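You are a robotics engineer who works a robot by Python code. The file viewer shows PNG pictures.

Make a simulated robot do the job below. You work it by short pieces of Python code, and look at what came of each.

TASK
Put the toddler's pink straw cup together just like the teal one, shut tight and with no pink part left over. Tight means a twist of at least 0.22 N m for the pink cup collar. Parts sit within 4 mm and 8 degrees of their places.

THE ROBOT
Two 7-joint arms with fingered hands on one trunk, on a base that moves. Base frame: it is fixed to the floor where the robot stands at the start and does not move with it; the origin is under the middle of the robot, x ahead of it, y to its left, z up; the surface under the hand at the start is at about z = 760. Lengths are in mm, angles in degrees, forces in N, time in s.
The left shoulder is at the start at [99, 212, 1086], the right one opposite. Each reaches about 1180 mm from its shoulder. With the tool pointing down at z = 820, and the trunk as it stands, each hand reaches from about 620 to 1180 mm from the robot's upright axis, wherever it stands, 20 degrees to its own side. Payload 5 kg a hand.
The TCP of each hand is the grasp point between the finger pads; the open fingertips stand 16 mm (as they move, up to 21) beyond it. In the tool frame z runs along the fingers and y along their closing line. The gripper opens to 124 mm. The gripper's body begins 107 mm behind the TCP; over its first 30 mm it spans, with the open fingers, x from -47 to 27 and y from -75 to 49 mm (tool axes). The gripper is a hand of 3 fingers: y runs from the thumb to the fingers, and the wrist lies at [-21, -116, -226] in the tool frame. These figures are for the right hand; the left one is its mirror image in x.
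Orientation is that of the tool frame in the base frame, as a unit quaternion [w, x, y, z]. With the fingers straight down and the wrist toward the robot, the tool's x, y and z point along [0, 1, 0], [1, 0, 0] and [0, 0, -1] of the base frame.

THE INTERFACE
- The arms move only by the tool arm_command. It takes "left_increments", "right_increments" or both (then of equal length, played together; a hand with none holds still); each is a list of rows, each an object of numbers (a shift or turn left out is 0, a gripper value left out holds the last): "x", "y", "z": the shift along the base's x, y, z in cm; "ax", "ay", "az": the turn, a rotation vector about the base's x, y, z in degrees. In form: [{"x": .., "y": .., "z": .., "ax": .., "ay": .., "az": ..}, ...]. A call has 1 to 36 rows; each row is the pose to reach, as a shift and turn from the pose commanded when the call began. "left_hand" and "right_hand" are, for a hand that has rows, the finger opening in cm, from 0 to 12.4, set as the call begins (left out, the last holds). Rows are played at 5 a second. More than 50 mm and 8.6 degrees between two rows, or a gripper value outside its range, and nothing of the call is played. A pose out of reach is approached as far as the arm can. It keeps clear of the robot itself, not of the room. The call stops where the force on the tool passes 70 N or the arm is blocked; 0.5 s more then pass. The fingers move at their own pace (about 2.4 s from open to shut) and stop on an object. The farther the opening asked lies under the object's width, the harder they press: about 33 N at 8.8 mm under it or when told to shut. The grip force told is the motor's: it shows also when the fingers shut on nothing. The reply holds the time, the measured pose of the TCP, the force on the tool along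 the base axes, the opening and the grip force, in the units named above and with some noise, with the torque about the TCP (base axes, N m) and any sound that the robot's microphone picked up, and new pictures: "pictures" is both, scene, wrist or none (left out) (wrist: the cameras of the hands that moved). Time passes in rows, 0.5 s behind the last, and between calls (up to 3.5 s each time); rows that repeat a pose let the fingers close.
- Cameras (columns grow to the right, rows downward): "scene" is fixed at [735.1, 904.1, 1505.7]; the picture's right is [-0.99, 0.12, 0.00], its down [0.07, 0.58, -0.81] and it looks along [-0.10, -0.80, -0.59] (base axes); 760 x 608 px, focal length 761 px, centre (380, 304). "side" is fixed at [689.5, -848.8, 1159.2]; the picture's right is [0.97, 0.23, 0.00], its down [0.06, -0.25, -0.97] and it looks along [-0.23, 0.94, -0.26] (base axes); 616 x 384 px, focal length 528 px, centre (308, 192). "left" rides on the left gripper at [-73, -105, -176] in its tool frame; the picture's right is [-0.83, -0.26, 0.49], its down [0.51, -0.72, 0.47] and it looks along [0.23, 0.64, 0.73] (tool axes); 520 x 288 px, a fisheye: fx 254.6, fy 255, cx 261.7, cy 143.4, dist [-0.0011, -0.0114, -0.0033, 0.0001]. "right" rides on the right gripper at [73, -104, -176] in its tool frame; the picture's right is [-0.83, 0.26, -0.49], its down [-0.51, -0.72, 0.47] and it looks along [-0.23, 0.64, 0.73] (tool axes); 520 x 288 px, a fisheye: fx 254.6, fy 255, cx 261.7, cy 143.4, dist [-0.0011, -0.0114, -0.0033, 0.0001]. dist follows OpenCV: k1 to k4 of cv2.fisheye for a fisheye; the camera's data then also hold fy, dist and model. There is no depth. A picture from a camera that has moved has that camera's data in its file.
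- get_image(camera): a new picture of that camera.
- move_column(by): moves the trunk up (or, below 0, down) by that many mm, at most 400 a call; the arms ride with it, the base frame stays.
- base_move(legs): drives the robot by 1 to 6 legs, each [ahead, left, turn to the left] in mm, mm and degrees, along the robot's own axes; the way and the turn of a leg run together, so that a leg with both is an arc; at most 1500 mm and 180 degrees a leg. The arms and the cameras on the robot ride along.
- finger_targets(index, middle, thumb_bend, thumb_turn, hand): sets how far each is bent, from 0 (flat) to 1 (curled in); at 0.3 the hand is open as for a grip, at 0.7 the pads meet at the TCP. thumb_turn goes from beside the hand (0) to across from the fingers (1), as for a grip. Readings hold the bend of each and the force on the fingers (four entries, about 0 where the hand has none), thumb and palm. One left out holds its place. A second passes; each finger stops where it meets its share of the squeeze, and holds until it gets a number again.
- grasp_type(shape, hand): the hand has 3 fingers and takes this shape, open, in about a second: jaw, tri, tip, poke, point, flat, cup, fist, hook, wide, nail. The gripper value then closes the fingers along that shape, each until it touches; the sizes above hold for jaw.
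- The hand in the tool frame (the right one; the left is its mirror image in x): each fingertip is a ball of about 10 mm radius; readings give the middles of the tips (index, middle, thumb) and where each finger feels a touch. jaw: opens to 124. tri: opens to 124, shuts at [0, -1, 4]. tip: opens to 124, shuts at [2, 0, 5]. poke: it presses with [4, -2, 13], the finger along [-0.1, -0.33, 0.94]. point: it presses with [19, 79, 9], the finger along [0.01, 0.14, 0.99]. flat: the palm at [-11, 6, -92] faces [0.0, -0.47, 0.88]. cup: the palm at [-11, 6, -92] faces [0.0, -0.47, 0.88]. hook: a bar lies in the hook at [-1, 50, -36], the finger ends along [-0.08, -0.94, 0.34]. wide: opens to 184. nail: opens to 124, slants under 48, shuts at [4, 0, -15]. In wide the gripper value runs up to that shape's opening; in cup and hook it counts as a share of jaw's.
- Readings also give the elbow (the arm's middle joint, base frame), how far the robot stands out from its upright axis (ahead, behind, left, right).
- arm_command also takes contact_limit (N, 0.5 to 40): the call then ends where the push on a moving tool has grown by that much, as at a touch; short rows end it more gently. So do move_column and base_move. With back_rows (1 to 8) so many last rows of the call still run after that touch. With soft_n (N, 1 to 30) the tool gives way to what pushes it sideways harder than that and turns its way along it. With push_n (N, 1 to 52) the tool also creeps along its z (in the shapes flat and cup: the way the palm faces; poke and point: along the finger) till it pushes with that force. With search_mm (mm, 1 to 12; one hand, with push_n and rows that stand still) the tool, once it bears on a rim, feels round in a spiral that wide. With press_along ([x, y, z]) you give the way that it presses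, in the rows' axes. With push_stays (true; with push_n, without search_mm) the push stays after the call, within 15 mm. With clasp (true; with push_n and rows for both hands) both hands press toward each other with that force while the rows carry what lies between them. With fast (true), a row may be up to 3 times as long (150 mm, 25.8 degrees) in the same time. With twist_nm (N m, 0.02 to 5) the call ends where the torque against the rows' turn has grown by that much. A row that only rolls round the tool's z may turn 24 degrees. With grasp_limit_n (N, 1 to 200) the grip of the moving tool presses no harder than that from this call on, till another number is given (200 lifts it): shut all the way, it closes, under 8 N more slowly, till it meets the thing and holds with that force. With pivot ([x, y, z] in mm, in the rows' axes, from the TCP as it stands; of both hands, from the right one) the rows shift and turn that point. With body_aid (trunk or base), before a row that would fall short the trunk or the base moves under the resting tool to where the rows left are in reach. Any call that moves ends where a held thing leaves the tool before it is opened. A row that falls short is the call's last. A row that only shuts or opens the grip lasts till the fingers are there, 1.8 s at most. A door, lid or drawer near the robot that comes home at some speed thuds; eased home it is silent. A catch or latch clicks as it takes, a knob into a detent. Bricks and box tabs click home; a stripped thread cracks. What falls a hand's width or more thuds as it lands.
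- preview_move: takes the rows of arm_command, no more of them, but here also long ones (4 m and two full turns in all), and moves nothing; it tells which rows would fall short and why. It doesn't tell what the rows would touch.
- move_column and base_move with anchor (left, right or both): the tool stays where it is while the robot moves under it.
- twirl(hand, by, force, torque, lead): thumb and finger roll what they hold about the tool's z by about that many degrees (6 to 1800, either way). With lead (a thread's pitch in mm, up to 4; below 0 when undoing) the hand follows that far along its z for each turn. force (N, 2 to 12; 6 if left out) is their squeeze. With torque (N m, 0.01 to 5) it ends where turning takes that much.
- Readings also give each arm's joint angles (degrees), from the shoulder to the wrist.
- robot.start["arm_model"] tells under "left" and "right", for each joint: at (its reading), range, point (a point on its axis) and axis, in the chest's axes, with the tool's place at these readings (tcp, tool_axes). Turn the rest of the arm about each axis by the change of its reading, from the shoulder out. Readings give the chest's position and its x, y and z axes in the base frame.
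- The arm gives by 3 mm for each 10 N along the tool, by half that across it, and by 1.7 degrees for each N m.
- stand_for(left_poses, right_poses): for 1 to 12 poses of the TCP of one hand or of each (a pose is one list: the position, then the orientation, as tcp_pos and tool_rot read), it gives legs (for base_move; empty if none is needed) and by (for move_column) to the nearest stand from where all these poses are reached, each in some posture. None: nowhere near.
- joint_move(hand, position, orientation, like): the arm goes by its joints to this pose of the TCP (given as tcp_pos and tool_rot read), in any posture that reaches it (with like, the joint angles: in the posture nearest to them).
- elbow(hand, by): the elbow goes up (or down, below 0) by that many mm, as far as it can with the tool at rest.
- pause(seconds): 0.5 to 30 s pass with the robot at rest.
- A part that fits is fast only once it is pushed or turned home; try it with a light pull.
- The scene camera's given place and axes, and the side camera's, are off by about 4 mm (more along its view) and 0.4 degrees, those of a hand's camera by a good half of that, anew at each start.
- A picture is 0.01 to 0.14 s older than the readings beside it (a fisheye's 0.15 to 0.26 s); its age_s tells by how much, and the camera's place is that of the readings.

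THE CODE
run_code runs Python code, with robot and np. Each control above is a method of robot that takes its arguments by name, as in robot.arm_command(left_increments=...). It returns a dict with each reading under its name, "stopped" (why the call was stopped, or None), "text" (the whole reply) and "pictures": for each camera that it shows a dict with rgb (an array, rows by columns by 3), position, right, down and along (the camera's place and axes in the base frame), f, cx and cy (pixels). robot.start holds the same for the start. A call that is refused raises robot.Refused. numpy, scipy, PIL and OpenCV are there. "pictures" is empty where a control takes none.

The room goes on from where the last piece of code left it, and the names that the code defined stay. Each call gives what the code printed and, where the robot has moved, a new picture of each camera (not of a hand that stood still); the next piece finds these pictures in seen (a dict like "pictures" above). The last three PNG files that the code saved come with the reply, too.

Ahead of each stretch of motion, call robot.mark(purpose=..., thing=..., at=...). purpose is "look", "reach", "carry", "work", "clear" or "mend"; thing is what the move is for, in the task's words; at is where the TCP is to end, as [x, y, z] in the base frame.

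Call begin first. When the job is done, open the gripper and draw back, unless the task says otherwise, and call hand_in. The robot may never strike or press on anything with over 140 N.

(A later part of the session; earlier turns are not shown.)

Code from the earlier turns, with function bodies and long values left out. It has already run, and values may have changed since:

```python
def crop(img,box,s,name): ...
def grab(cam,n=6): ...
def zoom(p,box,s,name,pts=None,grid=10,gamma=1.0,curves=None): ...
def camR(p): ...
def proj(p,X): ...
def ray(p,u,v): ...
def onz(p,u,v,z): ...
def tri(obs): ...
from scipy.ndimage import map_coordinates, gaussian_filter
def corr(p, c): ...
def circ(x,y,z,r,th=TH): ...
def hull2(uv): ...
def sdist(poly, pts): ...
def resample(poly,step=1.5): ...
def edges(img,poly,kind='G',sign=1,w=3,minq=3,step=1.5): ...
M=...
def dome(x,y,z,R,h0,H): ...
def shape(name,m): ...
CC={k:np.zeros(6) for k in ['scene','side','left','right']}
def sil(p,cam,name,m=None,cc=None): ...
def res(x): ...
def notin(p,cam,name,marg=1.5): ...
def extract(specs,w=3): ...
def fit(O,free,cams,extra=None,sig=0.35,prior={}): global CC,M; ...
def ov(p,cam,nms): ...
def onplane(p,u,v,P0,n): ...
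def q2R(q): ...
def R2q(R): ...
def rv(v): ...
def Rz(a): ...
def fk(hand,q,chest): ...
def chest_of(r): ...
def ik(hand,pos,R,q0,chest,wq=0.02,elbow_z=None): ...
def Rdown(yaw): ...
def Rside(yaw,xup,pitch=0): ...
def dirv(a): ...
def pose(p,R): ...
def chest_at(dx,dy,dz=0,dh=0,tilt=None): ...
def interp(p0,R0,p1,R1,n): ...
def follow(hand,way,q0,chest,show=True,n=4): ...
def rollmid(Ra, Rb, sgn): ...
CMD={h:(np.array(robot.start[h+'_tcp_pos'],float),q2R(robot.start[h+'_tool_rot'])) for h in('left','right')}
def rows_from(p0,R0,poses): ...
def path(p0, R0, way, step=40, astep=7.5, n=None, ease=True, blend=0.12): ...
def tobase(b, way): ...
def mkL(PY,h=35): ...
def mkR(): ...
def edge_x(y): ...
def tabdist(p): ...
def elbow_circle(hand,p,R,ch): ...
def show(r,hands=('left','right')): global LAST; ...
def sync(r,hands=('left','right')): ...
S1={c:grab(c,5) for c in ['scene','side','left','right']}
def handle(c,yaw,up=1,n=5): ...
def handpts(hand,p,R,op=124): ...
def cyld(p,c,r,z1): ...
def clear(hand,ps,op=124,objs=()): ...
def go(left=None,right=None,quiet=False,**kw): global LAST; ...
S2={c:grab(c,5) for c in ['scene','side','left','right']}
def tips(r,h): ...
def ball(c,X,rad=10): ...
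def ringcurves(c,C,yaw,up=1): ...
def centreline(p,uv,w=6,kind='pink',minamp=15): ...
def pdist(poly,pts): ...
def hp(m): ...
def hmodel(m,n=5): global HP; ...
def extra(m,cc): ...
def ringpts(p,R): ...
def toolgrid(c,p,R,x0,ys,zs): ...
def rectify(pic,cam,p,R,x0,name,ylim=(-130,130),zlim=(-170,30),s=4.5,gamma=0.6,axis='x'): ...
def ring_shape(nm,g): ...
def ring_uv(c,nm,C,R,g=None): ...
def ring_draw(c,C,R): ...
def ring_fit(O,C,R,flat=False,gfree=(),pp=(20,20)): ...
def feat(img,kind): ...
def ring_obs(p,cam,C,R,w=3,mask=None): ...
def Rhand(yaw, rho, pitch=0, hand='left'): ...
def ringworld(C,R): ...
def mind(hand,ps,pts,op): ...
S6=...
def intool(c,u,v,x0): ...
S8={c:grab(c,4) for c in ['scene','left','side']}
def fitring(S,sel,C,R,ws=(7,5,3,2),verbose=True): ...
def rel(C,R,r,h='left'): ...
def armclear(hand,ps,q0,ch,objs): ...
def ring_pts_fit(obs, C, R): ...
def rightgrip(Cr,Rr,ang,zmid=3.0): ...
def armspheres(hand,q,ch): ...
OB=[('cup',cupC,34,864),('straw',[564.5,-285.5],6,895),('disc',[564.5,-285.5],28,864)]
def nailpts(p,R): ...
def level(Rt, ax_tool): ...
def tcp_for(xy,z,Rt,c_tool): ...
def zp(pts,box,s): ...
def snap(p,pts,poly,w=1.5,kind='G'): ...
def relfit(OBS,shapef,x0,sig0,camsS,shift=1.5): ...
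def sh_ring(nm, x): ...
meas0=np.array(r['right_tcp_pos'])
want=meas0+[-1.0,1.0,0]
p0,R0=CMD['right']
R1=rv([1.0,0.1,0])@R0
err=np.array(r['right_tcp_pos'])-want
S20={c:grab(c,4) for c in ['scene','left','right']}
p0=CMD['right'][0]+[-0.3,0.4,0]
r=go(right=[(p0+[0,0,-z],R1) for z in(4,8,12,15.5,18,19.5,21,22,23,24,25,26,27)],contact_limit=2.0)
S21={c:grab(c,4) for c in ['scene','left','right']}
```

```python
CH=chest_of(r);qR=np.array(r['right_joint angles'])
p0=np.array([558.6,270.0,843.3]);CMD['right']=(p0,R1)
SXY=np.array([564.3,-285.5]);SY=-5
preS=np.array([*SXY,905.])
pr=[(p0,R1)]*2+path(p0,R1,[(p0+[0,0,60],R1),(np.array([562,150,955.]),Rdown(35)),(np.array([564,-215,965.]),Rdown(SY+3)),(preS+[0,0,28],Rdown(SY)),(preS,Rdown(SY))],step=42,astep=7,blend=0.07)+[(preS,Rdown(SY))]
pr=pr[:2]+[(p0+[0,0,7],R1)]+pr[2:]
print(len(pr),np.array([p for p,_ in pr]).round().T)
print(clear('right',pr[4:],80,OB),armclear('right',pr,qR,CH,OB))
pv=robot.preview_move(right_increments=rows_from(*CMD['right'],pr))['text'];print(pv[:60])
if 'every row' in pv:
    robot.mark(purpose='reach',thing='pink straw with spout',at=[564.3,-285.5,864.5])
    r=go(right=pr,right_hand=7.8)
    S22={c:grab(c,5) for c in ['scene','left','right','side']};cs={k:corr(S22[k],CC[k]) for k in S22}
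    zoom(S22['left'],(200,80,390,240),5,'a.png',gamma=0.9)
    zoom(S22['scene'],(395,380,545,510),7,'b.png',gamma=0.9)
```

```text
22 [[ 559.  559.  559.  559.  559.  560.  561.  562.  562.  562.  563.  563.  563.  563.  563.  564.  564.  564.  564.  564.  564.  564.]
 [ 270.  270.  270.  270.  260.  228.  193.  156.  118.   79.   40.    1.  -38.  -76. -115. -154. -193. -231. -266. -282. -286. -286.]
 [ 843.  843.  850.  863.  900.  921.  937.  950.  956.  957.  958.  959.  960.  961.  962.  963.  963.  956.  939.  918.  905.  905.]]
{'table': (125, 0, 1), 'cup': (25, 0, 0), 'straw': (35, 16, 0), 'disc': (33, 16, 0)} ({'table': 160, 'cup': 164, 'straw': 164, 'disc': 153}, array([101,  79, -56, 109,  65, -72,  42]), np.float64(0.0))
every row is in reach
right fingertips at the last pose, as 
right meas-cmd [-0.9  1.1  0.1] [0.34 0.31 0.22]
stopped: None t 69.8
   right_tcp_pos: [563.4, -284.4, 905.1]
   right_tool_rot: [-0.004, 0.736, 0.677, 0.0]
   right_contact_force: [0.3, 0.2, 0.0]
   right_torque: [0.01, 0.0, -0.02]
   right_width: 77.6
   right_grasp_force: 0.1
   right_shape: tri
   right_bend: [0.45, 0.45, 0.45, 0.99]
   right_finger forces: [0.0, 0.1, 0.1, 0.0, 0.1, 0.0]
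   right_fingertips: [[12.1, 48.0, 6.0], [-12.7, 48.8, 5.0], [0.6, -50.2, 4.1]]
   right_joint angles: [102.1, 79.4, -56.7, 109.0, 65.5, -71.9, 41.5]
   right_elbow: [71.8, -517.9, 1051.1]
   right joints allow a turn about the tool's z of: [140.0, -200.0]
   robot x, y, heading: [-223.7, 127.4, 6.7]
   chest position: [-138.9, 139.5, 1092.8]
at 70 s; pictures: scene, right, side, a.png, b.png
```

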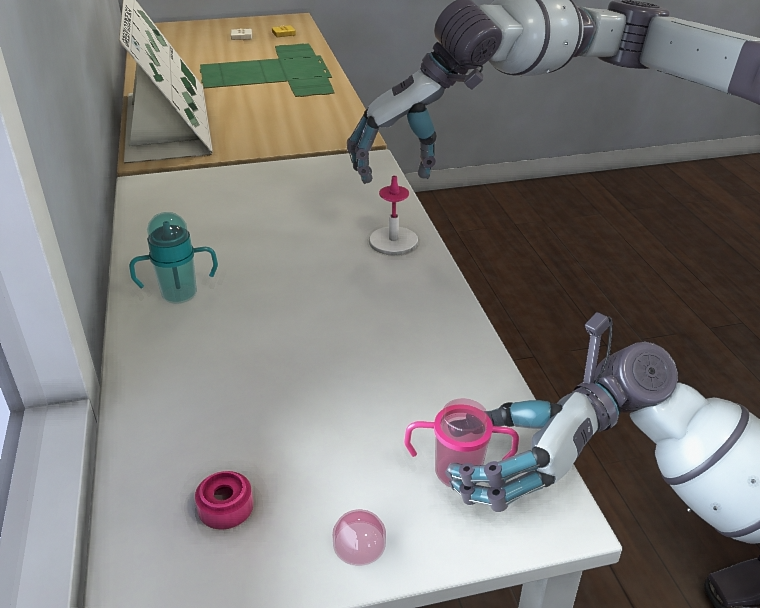

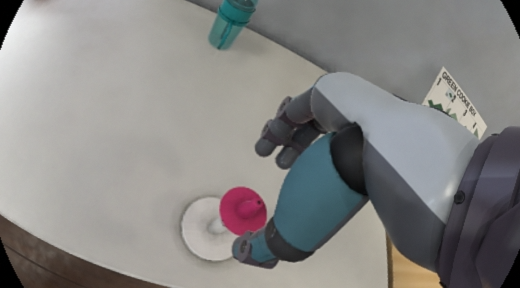

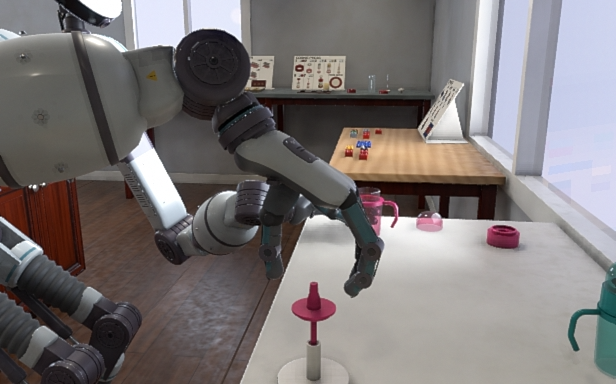

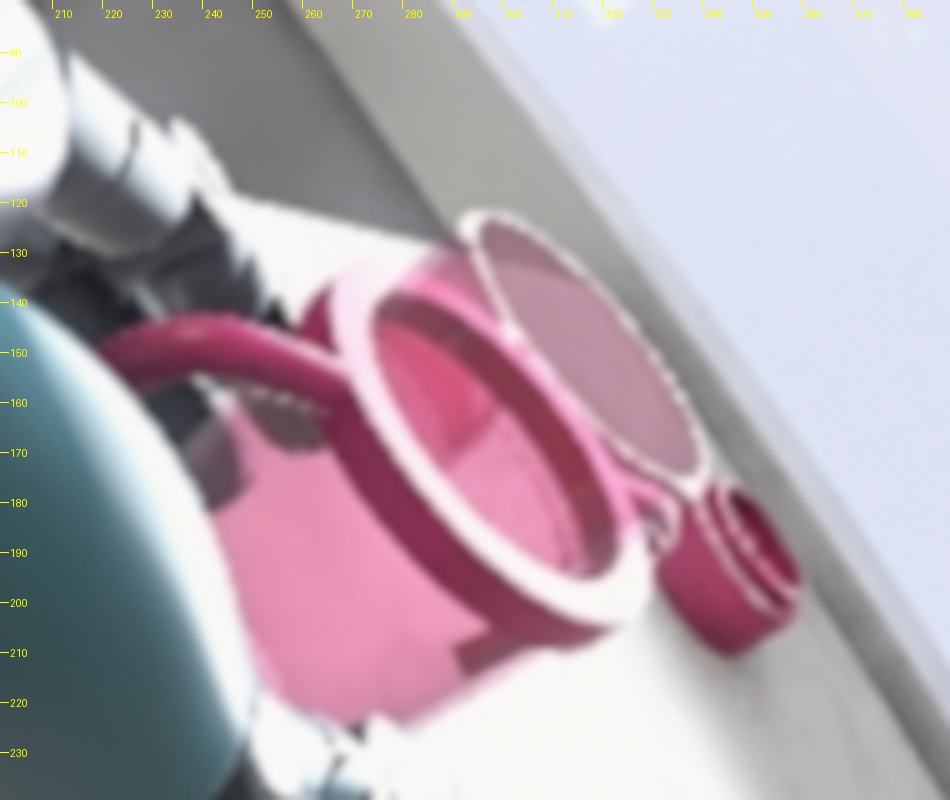

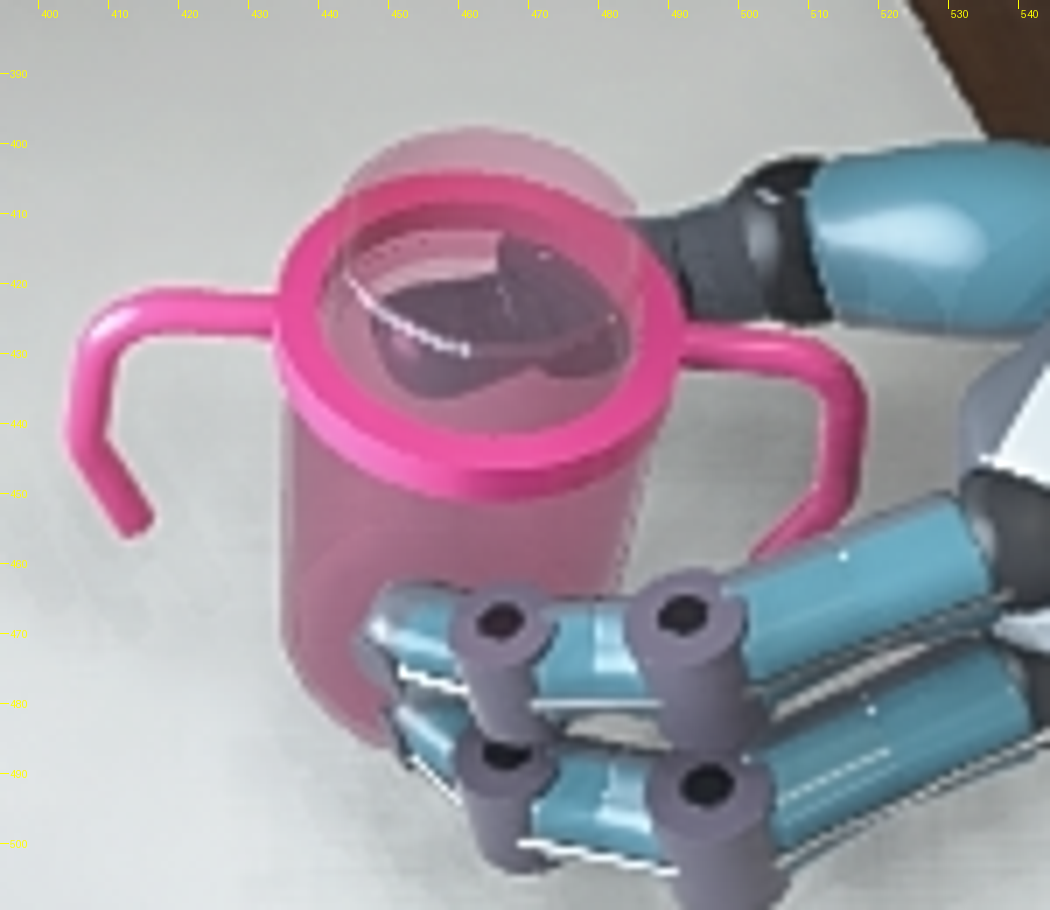

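```python
def disc_obs(p,cam,w=3):
    poly=sil(p,cam,'disc');e=edges(p['rgb'],poly,'RG',1,w=w);F=feat(p['rgb'],'pink');cen=poly.mean(0);u=(e-cen)/np.linalg.norm(e-cen,axis=1)[:,None]
    val=lambda q:map_coordinates(F,[q[:,1],q[:,0]],order=1)
    return (p,cam,'disc',e[(val(e-2*u)>50)&(val(e+3*u)<25)])
M0=dict(M);CC0={k:v.copy() for k,v in CC.items()}
for sel in([(S22,'right'),(S22,'side'),(S22,'scene')],[(S22,'right'),(S2,'right'),(S1,'right'),(S6,'left'),(S8,'left')],[(S22,'right'),(S2,'right'),(S1,'right'),(S6,'left'),(S8,'left'),(S22,'side'),(S22,'scene')]):
    M=dict(M0)
    for it in range(2):
        O=[disc_obs(S[k],k) for S,k in sel];out=fit(O,['disx','disy','dis_z','dis_r','dis_t'],[],prior={'dis_t':(3,0.5)})
    print(out,[(o[1],len(o[3]),round(float(np.std(sdist(sil(o[0],o[1],'disc'),o[3]))),1)) for o in O])
T=tips(r,'right')
zoom(S22['side'],(250,240,390,345),8,'a.png',gamma=0.7,curves=ov(S22['side'],'side',['disc'])+[ball(cs['side'],t,8.5) for t in T])
zoom(S22['right'],(190,130,310,280),6,'b.png',gamma=0.7,curves=ov(S22['right'],'right',['disc'])+[ball(cs['right'],t,8.5) for t in T])
zoom(S22['scene'],(340,140,450,215),9,'c.png',gamma=0.7,curves=ov(S22['scene'],'scene',['disc'])+[ball(cs['scene'],t,8.5) for t in T])
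```

```text
{'disx': (563.7, 0.2), 'disy': (-284.8, 0.3), 'dis_z': (102.1, 0.2), 'dis_r': (25.9, 0.2), 'dis_t': (3.3, 0.4)} [('right', 90, 1.7), ('side', 64, 0.4), ('scene', 45, 0.3)]
{'disx': (560.5, 0.3), 'disy': (-285.2, 0.2), 'dis_z': (101.4, 0.3), 'dis_r': (25.1, 0.2), 'dis_t': (3.7, 0.3)} [('right', 103, 0.8), ('right', 82, 2.0), ('right', 36, 1.3), ('left', 67, 0.4), ('left', 60, 0.6)]
{'disx': (563.8, 0.2), 'disy': (-285.3, 0.2), 'dis_z': (101.9, 0.2), 'dis_r': (26.0, 0.1), 'dis_t': (3.2, 0.3)} [('right', 92, 1.7), ('right', 84, 0.3), ('right', 37, 0.3), ('left', 67, 1.6), ('left', 60, 1.6), ('side', 65, 0.6), ('scene', 45, 0.3)]
at 70 s; pictures: a.png, b.png, c.png
```

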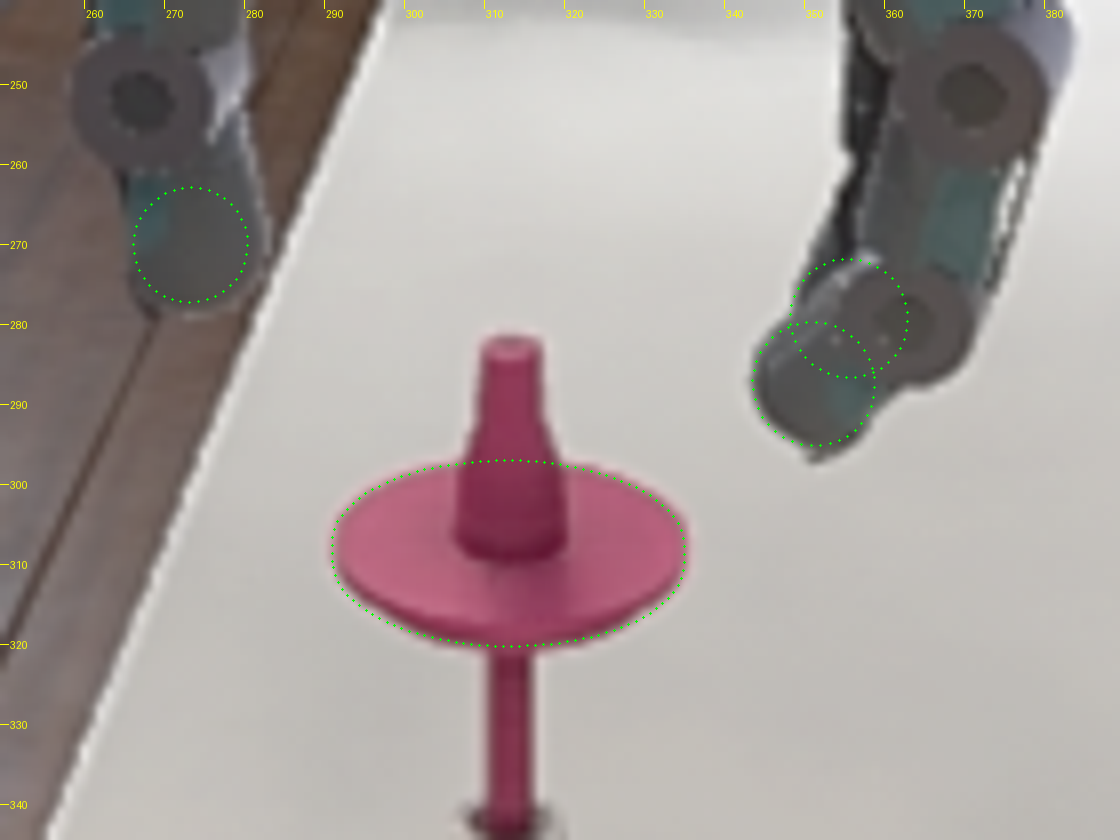

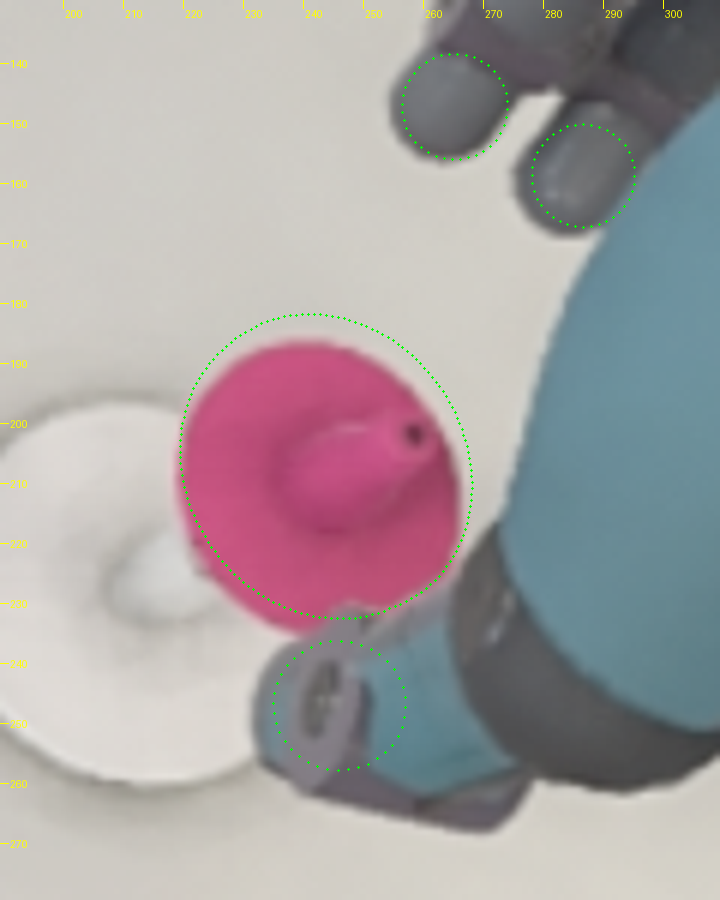

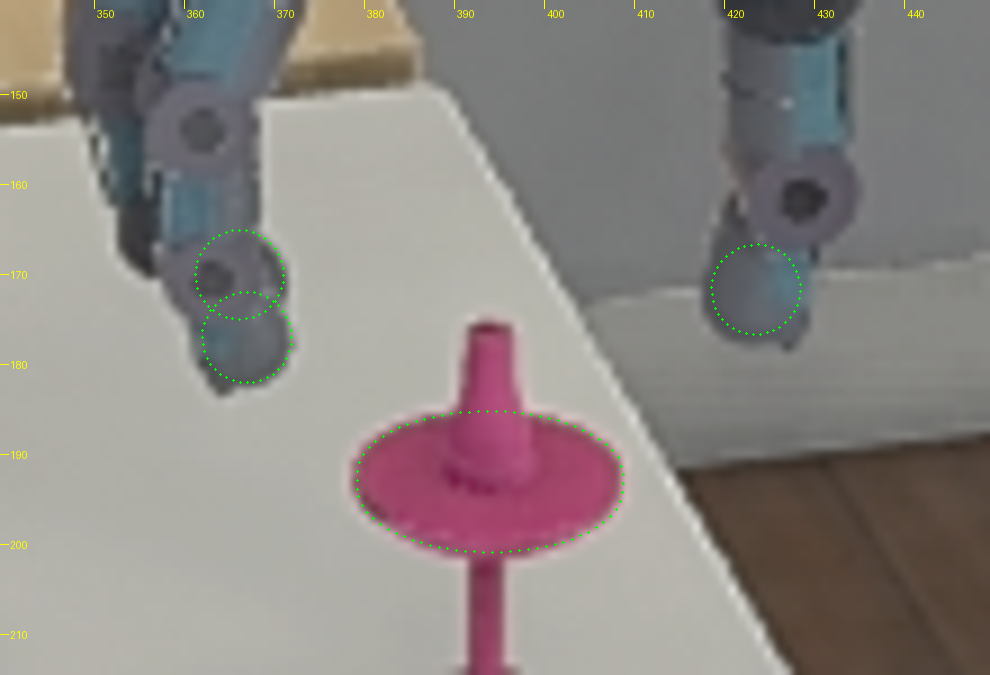

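```python
tgt=np.array([564.3,-285.5,865.0])
pr=path(*CMD['right'],[(tgt,Rdown(SY))],step=12)+[(tgt,Rdown(SY))]
r=go(right=pr,right_hand=5.8,quiet=True);print(r['stopped'],r['right_tcp_pos'],r['right_fingertips'],r['right_finger forces'])
S23={c:grab(c,5) for c in ['scene','right','side']};cs={k:corr(S23[k],CC[k]) for k in S23}
T=tips(r,'right');print(T)
zoom(S23['side'],(265,265,375,345),9,'a.png',gamma=0.7,curves=ov(S23['side'],'side',['disc'])+[ball(cs['side'],t,8.5) for t in T])
zoom(S23['right'],(210,130,310,260),6,'b.png',gamma=0.7,curves=ov(S23['right'],'right',['disc'])+[ball(cs['right'],t,8.5) for t in T])
```

```text
right meas-cmd [ 0.4 -1.2 -0.3] [0.33 0.15 0.22]
None [564.7, -286.7, 864.7] [[11.8, 37.9, 4.6], [-11.0, 37.8, 5.1], [1.1, -39.7, 4.6]] [0.0, 0.0, 0.1, 0.0, 0.0, 0.0]
[array([ 603.44, -278.07,  860.05]), array([ 601.44, -300.78,  859.42]), array([ 525.22, -282.27,  860.23])]
at 71 s; pictures: scene, right, side, a.png, b.png
```

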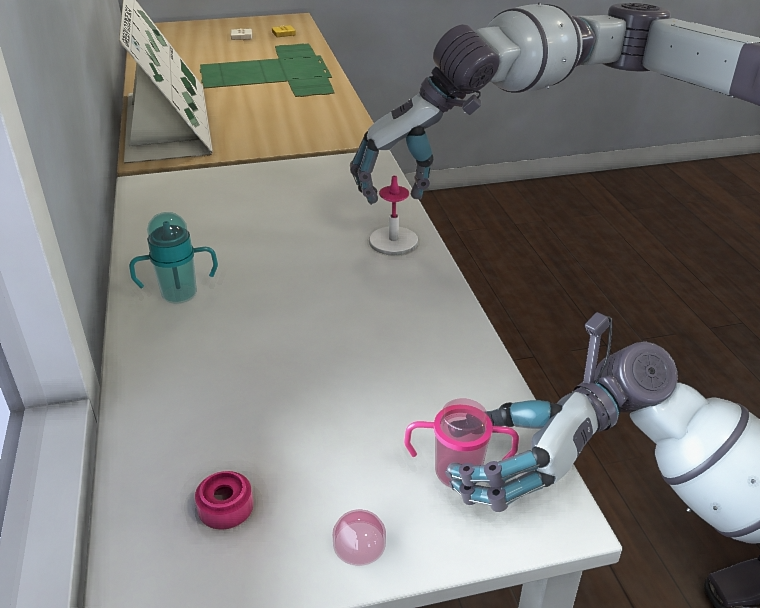

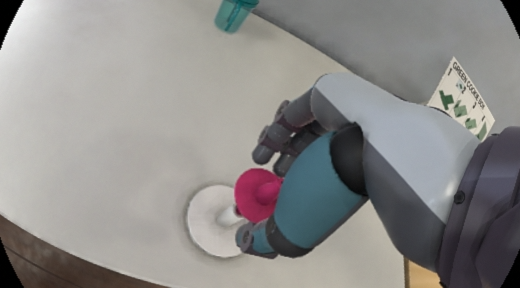

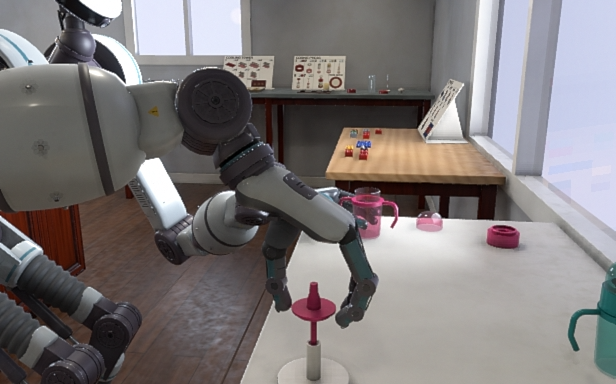

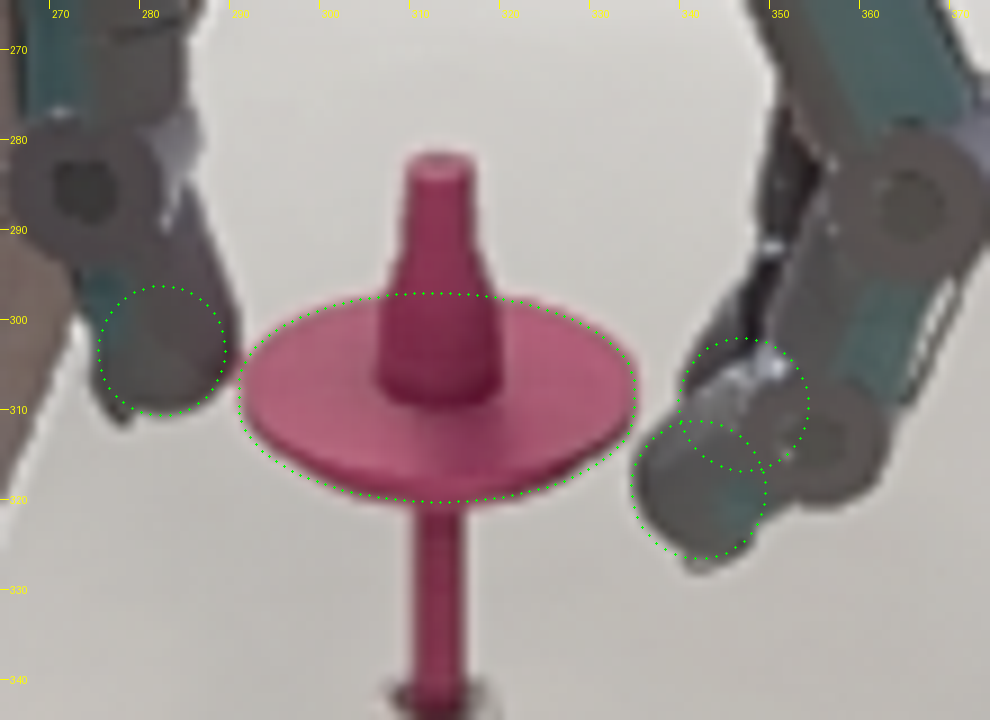

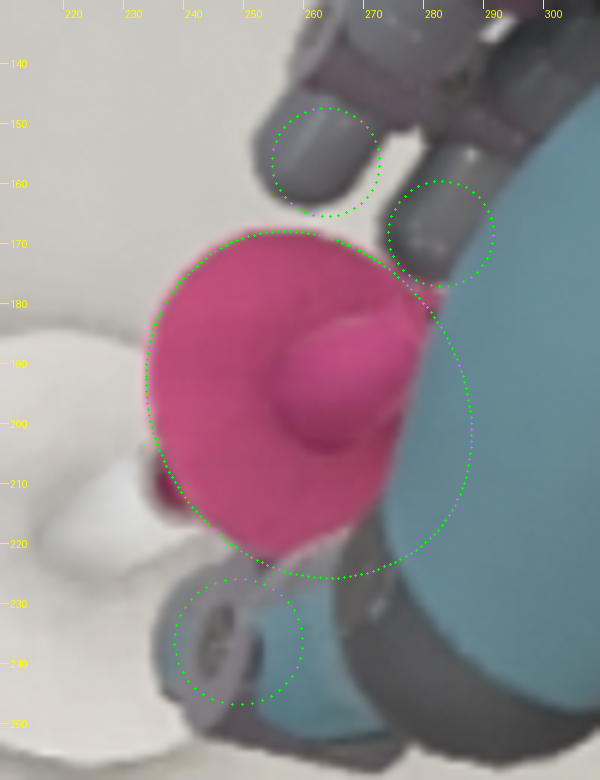

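```python
p0=CMD['right'][0]+[-0.2,0.8,-0.2];R0=Rdown(SY)
r=go(right=[(p0,R0)]*6,right_hand=0.0,grasp_limit_n=6,quiet=True)
print(r['right_tcp_pos'],r['right_width'],r['right_finger forces'],r['right_fingertips'],r.get('right_touch'),r['right_mean force'])
ff=r['right_finger forces']
if min(ff[0],ff[1],ff[4])>1.2:
    robot.mark(purpose='carry',thing='pink straw with spout',at=[558.0,270.5,869.0])
    r=go(right=[(p0+[0,0,z],R0) for z in(3,9,18,30,43,56,66,72)])
S24={c:grab(c,4) for c in ['scene','right','side']};cs={k:corr(S24[k],CC[k]) for k in S24}
zoom(S24['side'],(255,210,375,384),6,'a.png',gamma=0.7)
zoom(S24['scene'],(345,120,445,265),7,'b.png',gamma=0.7)
```

```text
right meas-cmd [-1.3 -0.3 -0.5] [0.33 0.15 0.22]
[562.8, -285.0, 864.3] 46.3 [2.8, 3.4, 0.0, 0.1, 6.2, 0.0] [[11.8, 31.0, 5.2], [-11.3, 32.1, 4.4], [0.3, -35.2, 3.4]] [[9.9, 23.5, 3.0], [-10.7, 25.4, 2.7], [-0.1, -26.7, 3.1]] [-0.04, 0.18, 0.03]
right meas-cmd [-1.9 -1.  -1. ] [0.33 0.15 0.22]
stopped: None t 75.0
   right_tcp_pos: [562.2, -285.7, 935.8]
   right_tool_rot: [-0.003, 0.736, 0.677, 0.001]
   right_contact_force: [0.4, -0.6, 0.4]
   right_torque: [0.01, 0.01, 0.01]
   right_width: 46.3
   right_grasp_force: 6.3
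   right_shape: tri
   right_bend: [0.56, 0.56, 0.54, 1.0]
   right_finger forces: [2.8, 3.2, 0.0, 0.0, 6.0, 0.0]
   right_fingertips: [[11.8, 31.0, 5.2], [-11.3, 32.1, 4.4], [0.3, -35.2, 3.4]]
   right_touch: [[10.0, 24.0, 2.2], [-10.1, 25.1, 2.3], [-0.5, -27.4, 3.2]]
   right_joint angles: [104.1, 78.9, -55.3, 108.5, 67.0, -74.9, 40.2]
   right_elbow: [75.4, -517.0, 1055.9]
   right joints allow a turn about the tool's z of: [140.0, -190.0]
   robot x, y, heading: [-223.7, 127.4, 6.7]
   chest position: [-139.2, 139.8, 1095.6]
at 75 s; pictures: scene, right, side, a.png, b.png
```

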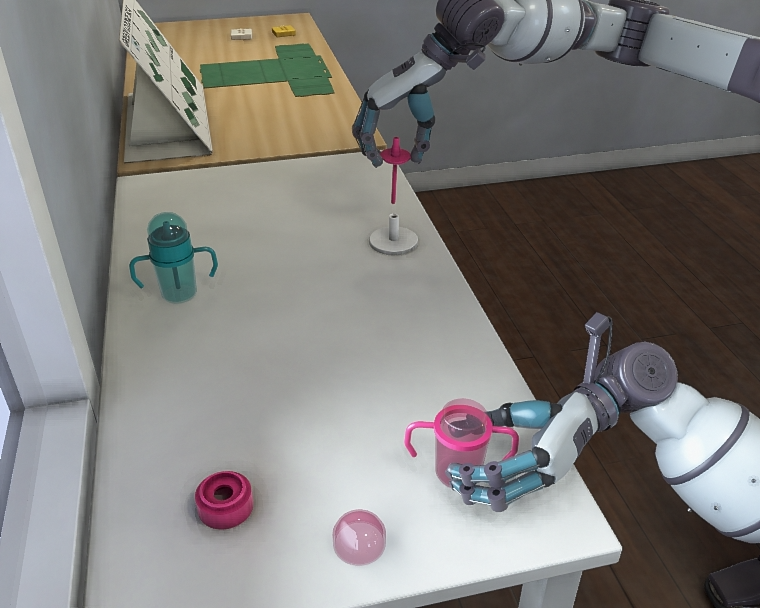

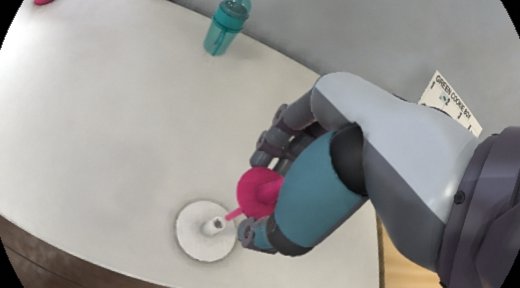

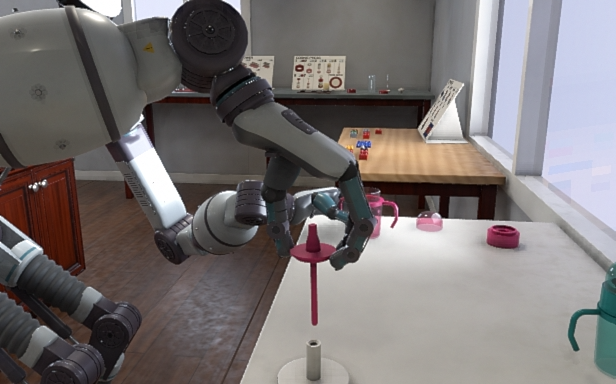

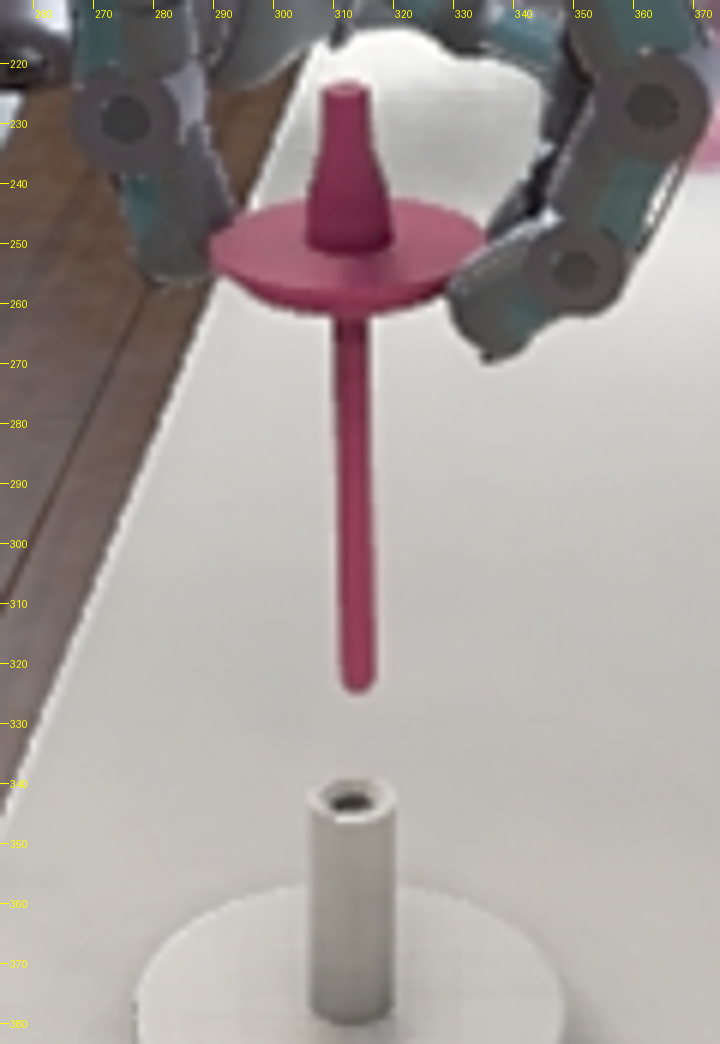

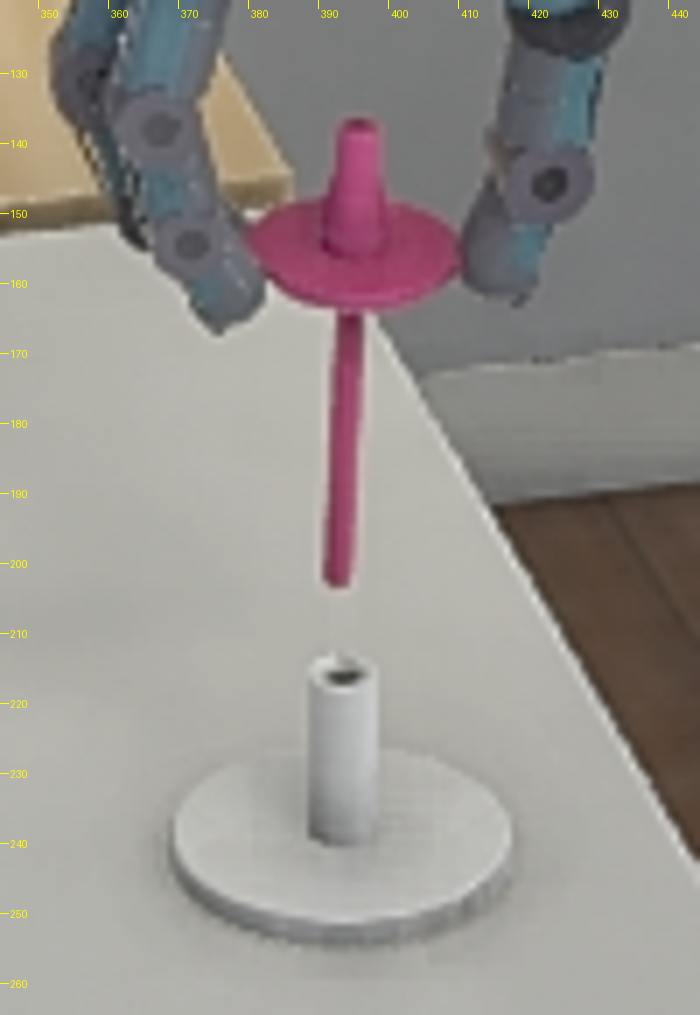

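```python
top=tri([(cs['side'],*zp([(345,90)],(255,210),6)[0]),(cs['scene'],*zp([(358,124)],(345,120),7)[0]),(cs['right'],281,179)][:2])
tip=tri([(cs['side'],*zp([(358,686)],(255,210),6)[0]),(cs['scene'],*zp([(337,582)],(345,120),7)[0])])
print(top,tip)
pRr=np.array(r['right_tcp_pos']);RRr=q2R(r['right_tool_rot'])
ax=RRr.T@(tip[0]-top[0]);print(ax/np.linalg.norm(ax),np.linalg.norm(ax),RRr.T@(top[0]-pRr),RRr.T@(tip[0]-pRr))
sax=ax/np.linalg.norm(ax);sc_t=np.array([0.0,-1.0,2.6])
CH=chest_of(r);qR=np.array(r['right_joint angles'])
cupXY=np.array([557.9,271.3])
Rt=level(Rdown(25),sax)
tgt=tcp_for(cupXY,863.3+12,Rt,sc_t)
p0,R0=CMD['right']
pr=path(p0,R0,[(np.array([563,-240,980.]),R0),(np.array([tgt[0],tgt[1]-50,1003.]),Rt),(tgt+[0,0,118],Rt),(tgt+[0,0,60],Rt),(tgt,Rt)],step=32,astep=6,blend=0.05)+[(tgt,Rt)]*2
tp=np.array([p+R@(sc_t+sax*97) for p,R in pr]);print(len(pr),tp.round().T)
print(armclear('right',pr,qR,CH,OB))
```

```text
(array([ 562. , -286. ,  964.9]), [0.0, 0.0]) (array([ 565.7, -286.4,  840.6]), [0.1, 0.1])
[-0.01  0.03  1.  ] 124.35569950750146 [ -0.15  -0.26 -29.1 ] [-0.93  3.84 95.18]
26 [[ 566.  565.  565.  564.  564.  563.  563.  563.  562.  562.  561.  561.  560.  560.  559.  559.  558.  558.  558.  558.  558.  558.  558.  558.
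   558.  558.]
 [-275. -252. -225. -195. -164. -134. -104.  -74.  -44.  -13.   17.   47.   77.  107.  137.  168.  198.  228.  257.  271.  271.  271.  271.  271.
   271.  271.]
 [ 848.  868.  880.  883.  884.  886.  887.  889.  890.  892.  893.  895.  896.  898.  899.  901.  902.  902.  896.  870.  840.  810.  789.  778.
   778.  778.]]
({'table': 179, 'cup': 198, 'straw': 165, 'disc': 159}, array([112,  27, -69, 103,  53, -85,  51]), np.float64(0.0))
at 75 s; pictures: none, as the robot has not moved
```

```python
r=go(right=pr)
S25={c:grab(c,5) for c in ['scene','right','left']};cs={k:corr(S25[k],CC[k]) for k in S25}
zoom(S25['left'],(260,80,400,220),8,'a.png',gamma=0.9)
zoom(S25['right'],(200,140,310,260),9,'b.png',gamma=1.2)
zoom(S25['scene'],(415,360,515,460),10,'c.png',gamma=0.9)
```

```text
right meas-cmd [-1.3  0.3 -1.3] [0.05 0.03 0.07]
stopped: None t 80.3
   right_tcp_pos: [557.6, 272.0, 876.6]
   right_tool_rot: [-0.012, 0.537, 0.844, -0.012]
   right_contact_force: [0.9, 0.6, 0.3]
   right_mean force: [-0.17, -0.16, -0.05]
   right_torque: [-0.03, 0.02, 0.01]
   right_width: 44.2
   right_grasp_force: 6.0
   right_shape: tri
   right_bend: [0.56, 0.56, 0.55, 1.0]
   right_finger forces: [2.3, 3.0, 0.1, 0.0, 5.4, 0.0]
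   right_fingertips: [[11.8, 31.0, 5.2], [-11.3, 32.1, 4.4], [-0.1, -35.3, 3.8]]
   right_touch: [[8.9, 24.1, 2.0], [-9.6, 24.8, 1.7], [-0.1, -26.5, 3.8]]
   right_joint angles: [110.2, 26.7, -67.5, 102.7, 51.6, -85.0, 50.2]
   right_elbow: [353.4, -202.2, 979.1]
   right joints allow a turn about the tool's z of: [150.0, -200.0]
   robot x, y, heading: [-223.7, 127.4, 6.7]
   chest position: [-140.7, 138.9, 1098.9]
at 80 s; pictures: scene, right, side, a.png, b.png, c.png
```

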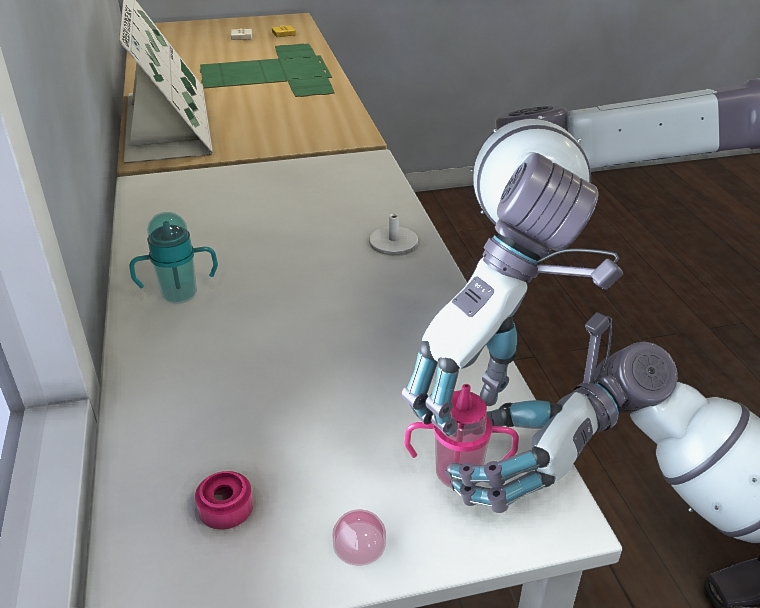

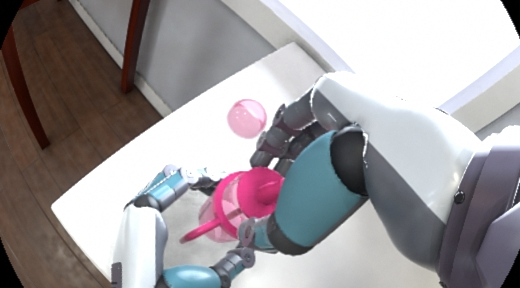

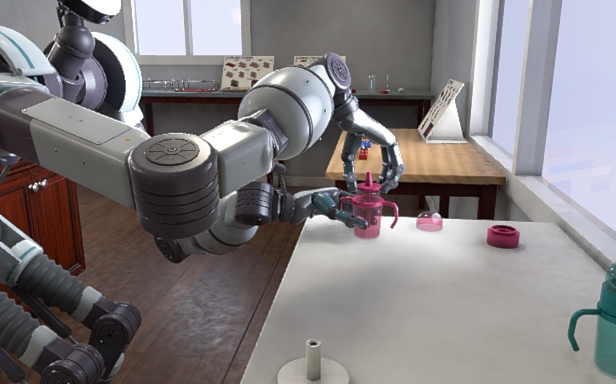

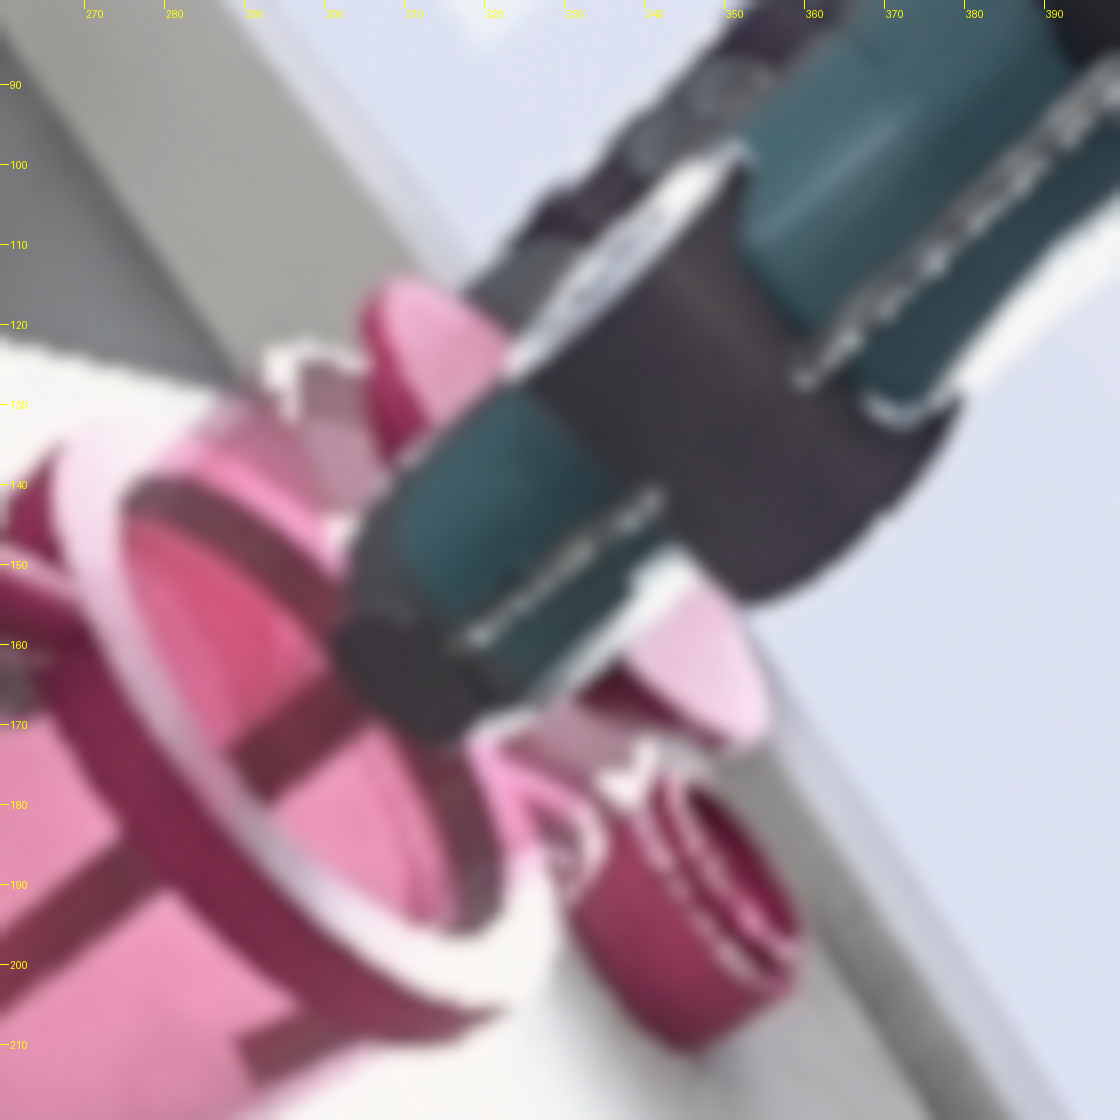

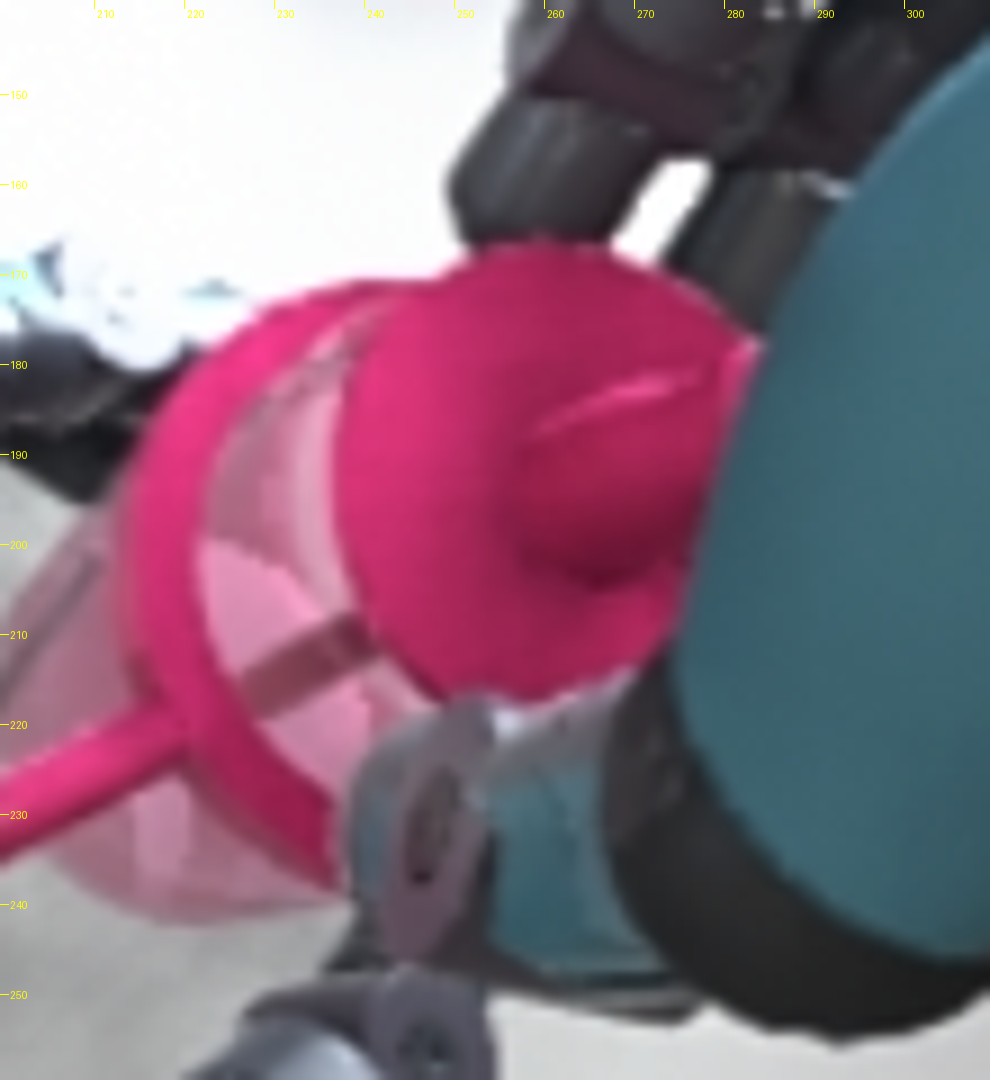

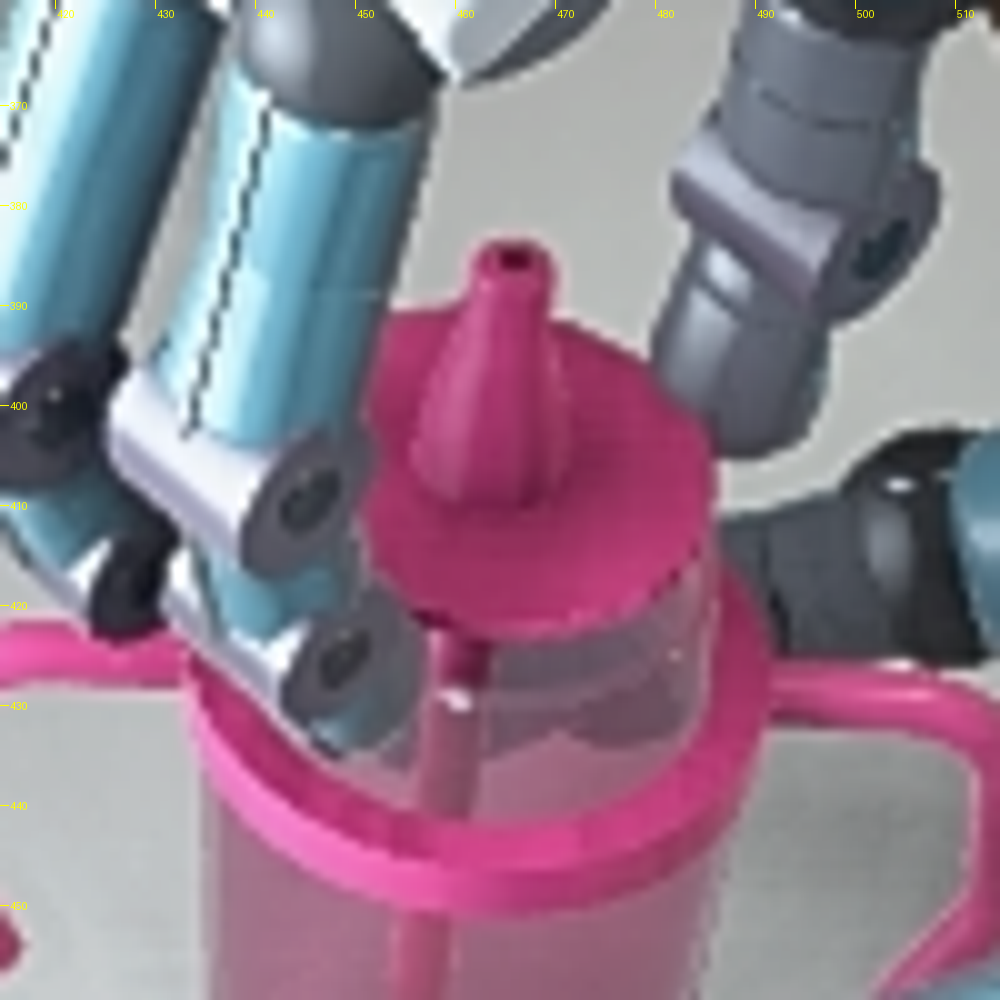

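```python
bL=(260,80);bR=(200,140);bS=(415,360)
OBS=[('left','disc',zp([(362,315),(385,280),(420,277),(465,298),(505,335),(738,620),(765,680),(768,730),(745,752)],bL,8)),
('left','neck',zp([(267,365),(280,345),(320,342),(360,355),(660,760),(655,795),(630,805),(602,785),(285,410)],bL,8)),
('scene','disc',zp([(400,311),(450,309),(580,325),(650,365),(700,420),(718,480),(700,555),(650,605),(580,633),(500,638)],bS,10)),
('scene','neck',zp([(343,190),(380,148),(430,130),(480,127),(540,140),(600,172),(635,210)],(395,380),7)),
('scene','neck',zp([(350,285),(390,325),(430,345),(470,357)],(395,380),7)),
('right','disc',zp([(470,255),(540,240),(610,250),(680,282),(735,322),(345,400),(330,470),(340,550),(380,635),(430,685)],bR,9)),
('right','ringo',zp([(380,282),(300,298),(220,355),(160,430)],bR,9)),
('scene','ringo',zp([(275,300),(300,230),(640,225),(680,290),(680,370),(640,440),(560,488),(480,500),(380,478),(310,415)],(395,380),7))]
def sh_disc(nm,x):
    if nm=='neck': return circ(x[0],x[1],x[2],26.8)
    if nm=='ringo': return np.vstack([circ(x[0]+x[8],x[1]+x[9],x[2]-26.7+z,34.5) for z in(0,7.4)])
    return x[:3]+x[3:6]+np.vstack([circ(0,0,0,x[10]),circ(0,0,-2.5,x[10])])@rv([x[6],x[7],0]).T
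x0=np.array([557.9,271,863.3,0,0,12,0,0,0,0,26]);sg=np.array([2,2,1.5,5,5,5,3,3,0.7,0.7,0.7])
x,sd_,cur=relfit(OBS,sh_disc,x0,sg,cs);print(x.round(2));print(sd_.round(2))
```

```text
left disc [ 0.1  0.2  0.   0.4 -0.2  0.   0.1  0.2  0.4]
    left neck [ 1.   0.1 -0.5  0.1 -0.1  0.2  0.3 -1.2 -0.2]
    scene disc [ 0.1 -0.3 -0.  -0.2 -0.2 -0.1 -0.   0.   0.  -0.2]
    scene neck [-0.6  0.3  0.3  0.2 -0.2 -0.4 -0.2]
    scene neck [-0.6 -0.   0.3  0.7]
    right disc [ 0.1  0.1 -0.2 -0.4 -0.1 -0.2  0.3  0.4  0.  -0.9]
    right ringo [ 0.1  0.3 -0.1 -0.4]
    scene ringo [ 0.1  0.8  1.7  0.8  0.2 -0.6 -0.   0.5  0.7 -0.8]
[557.05 270.76 864.17   0.95  -1.59  11.51  -0.34  -0.85  -0.09  -1.23  26.53   1.92  -0.13  -0.23   0.14  -0.09   0.57]
[0.89 0.83 1.   0.52 0.39 0.34 0.71 0.87 0.46 0.53 0.24 1.26 1.12 0.98 0.95 0.75 0.84]
at 80 s; pictures: none, as the robot has not moved
```

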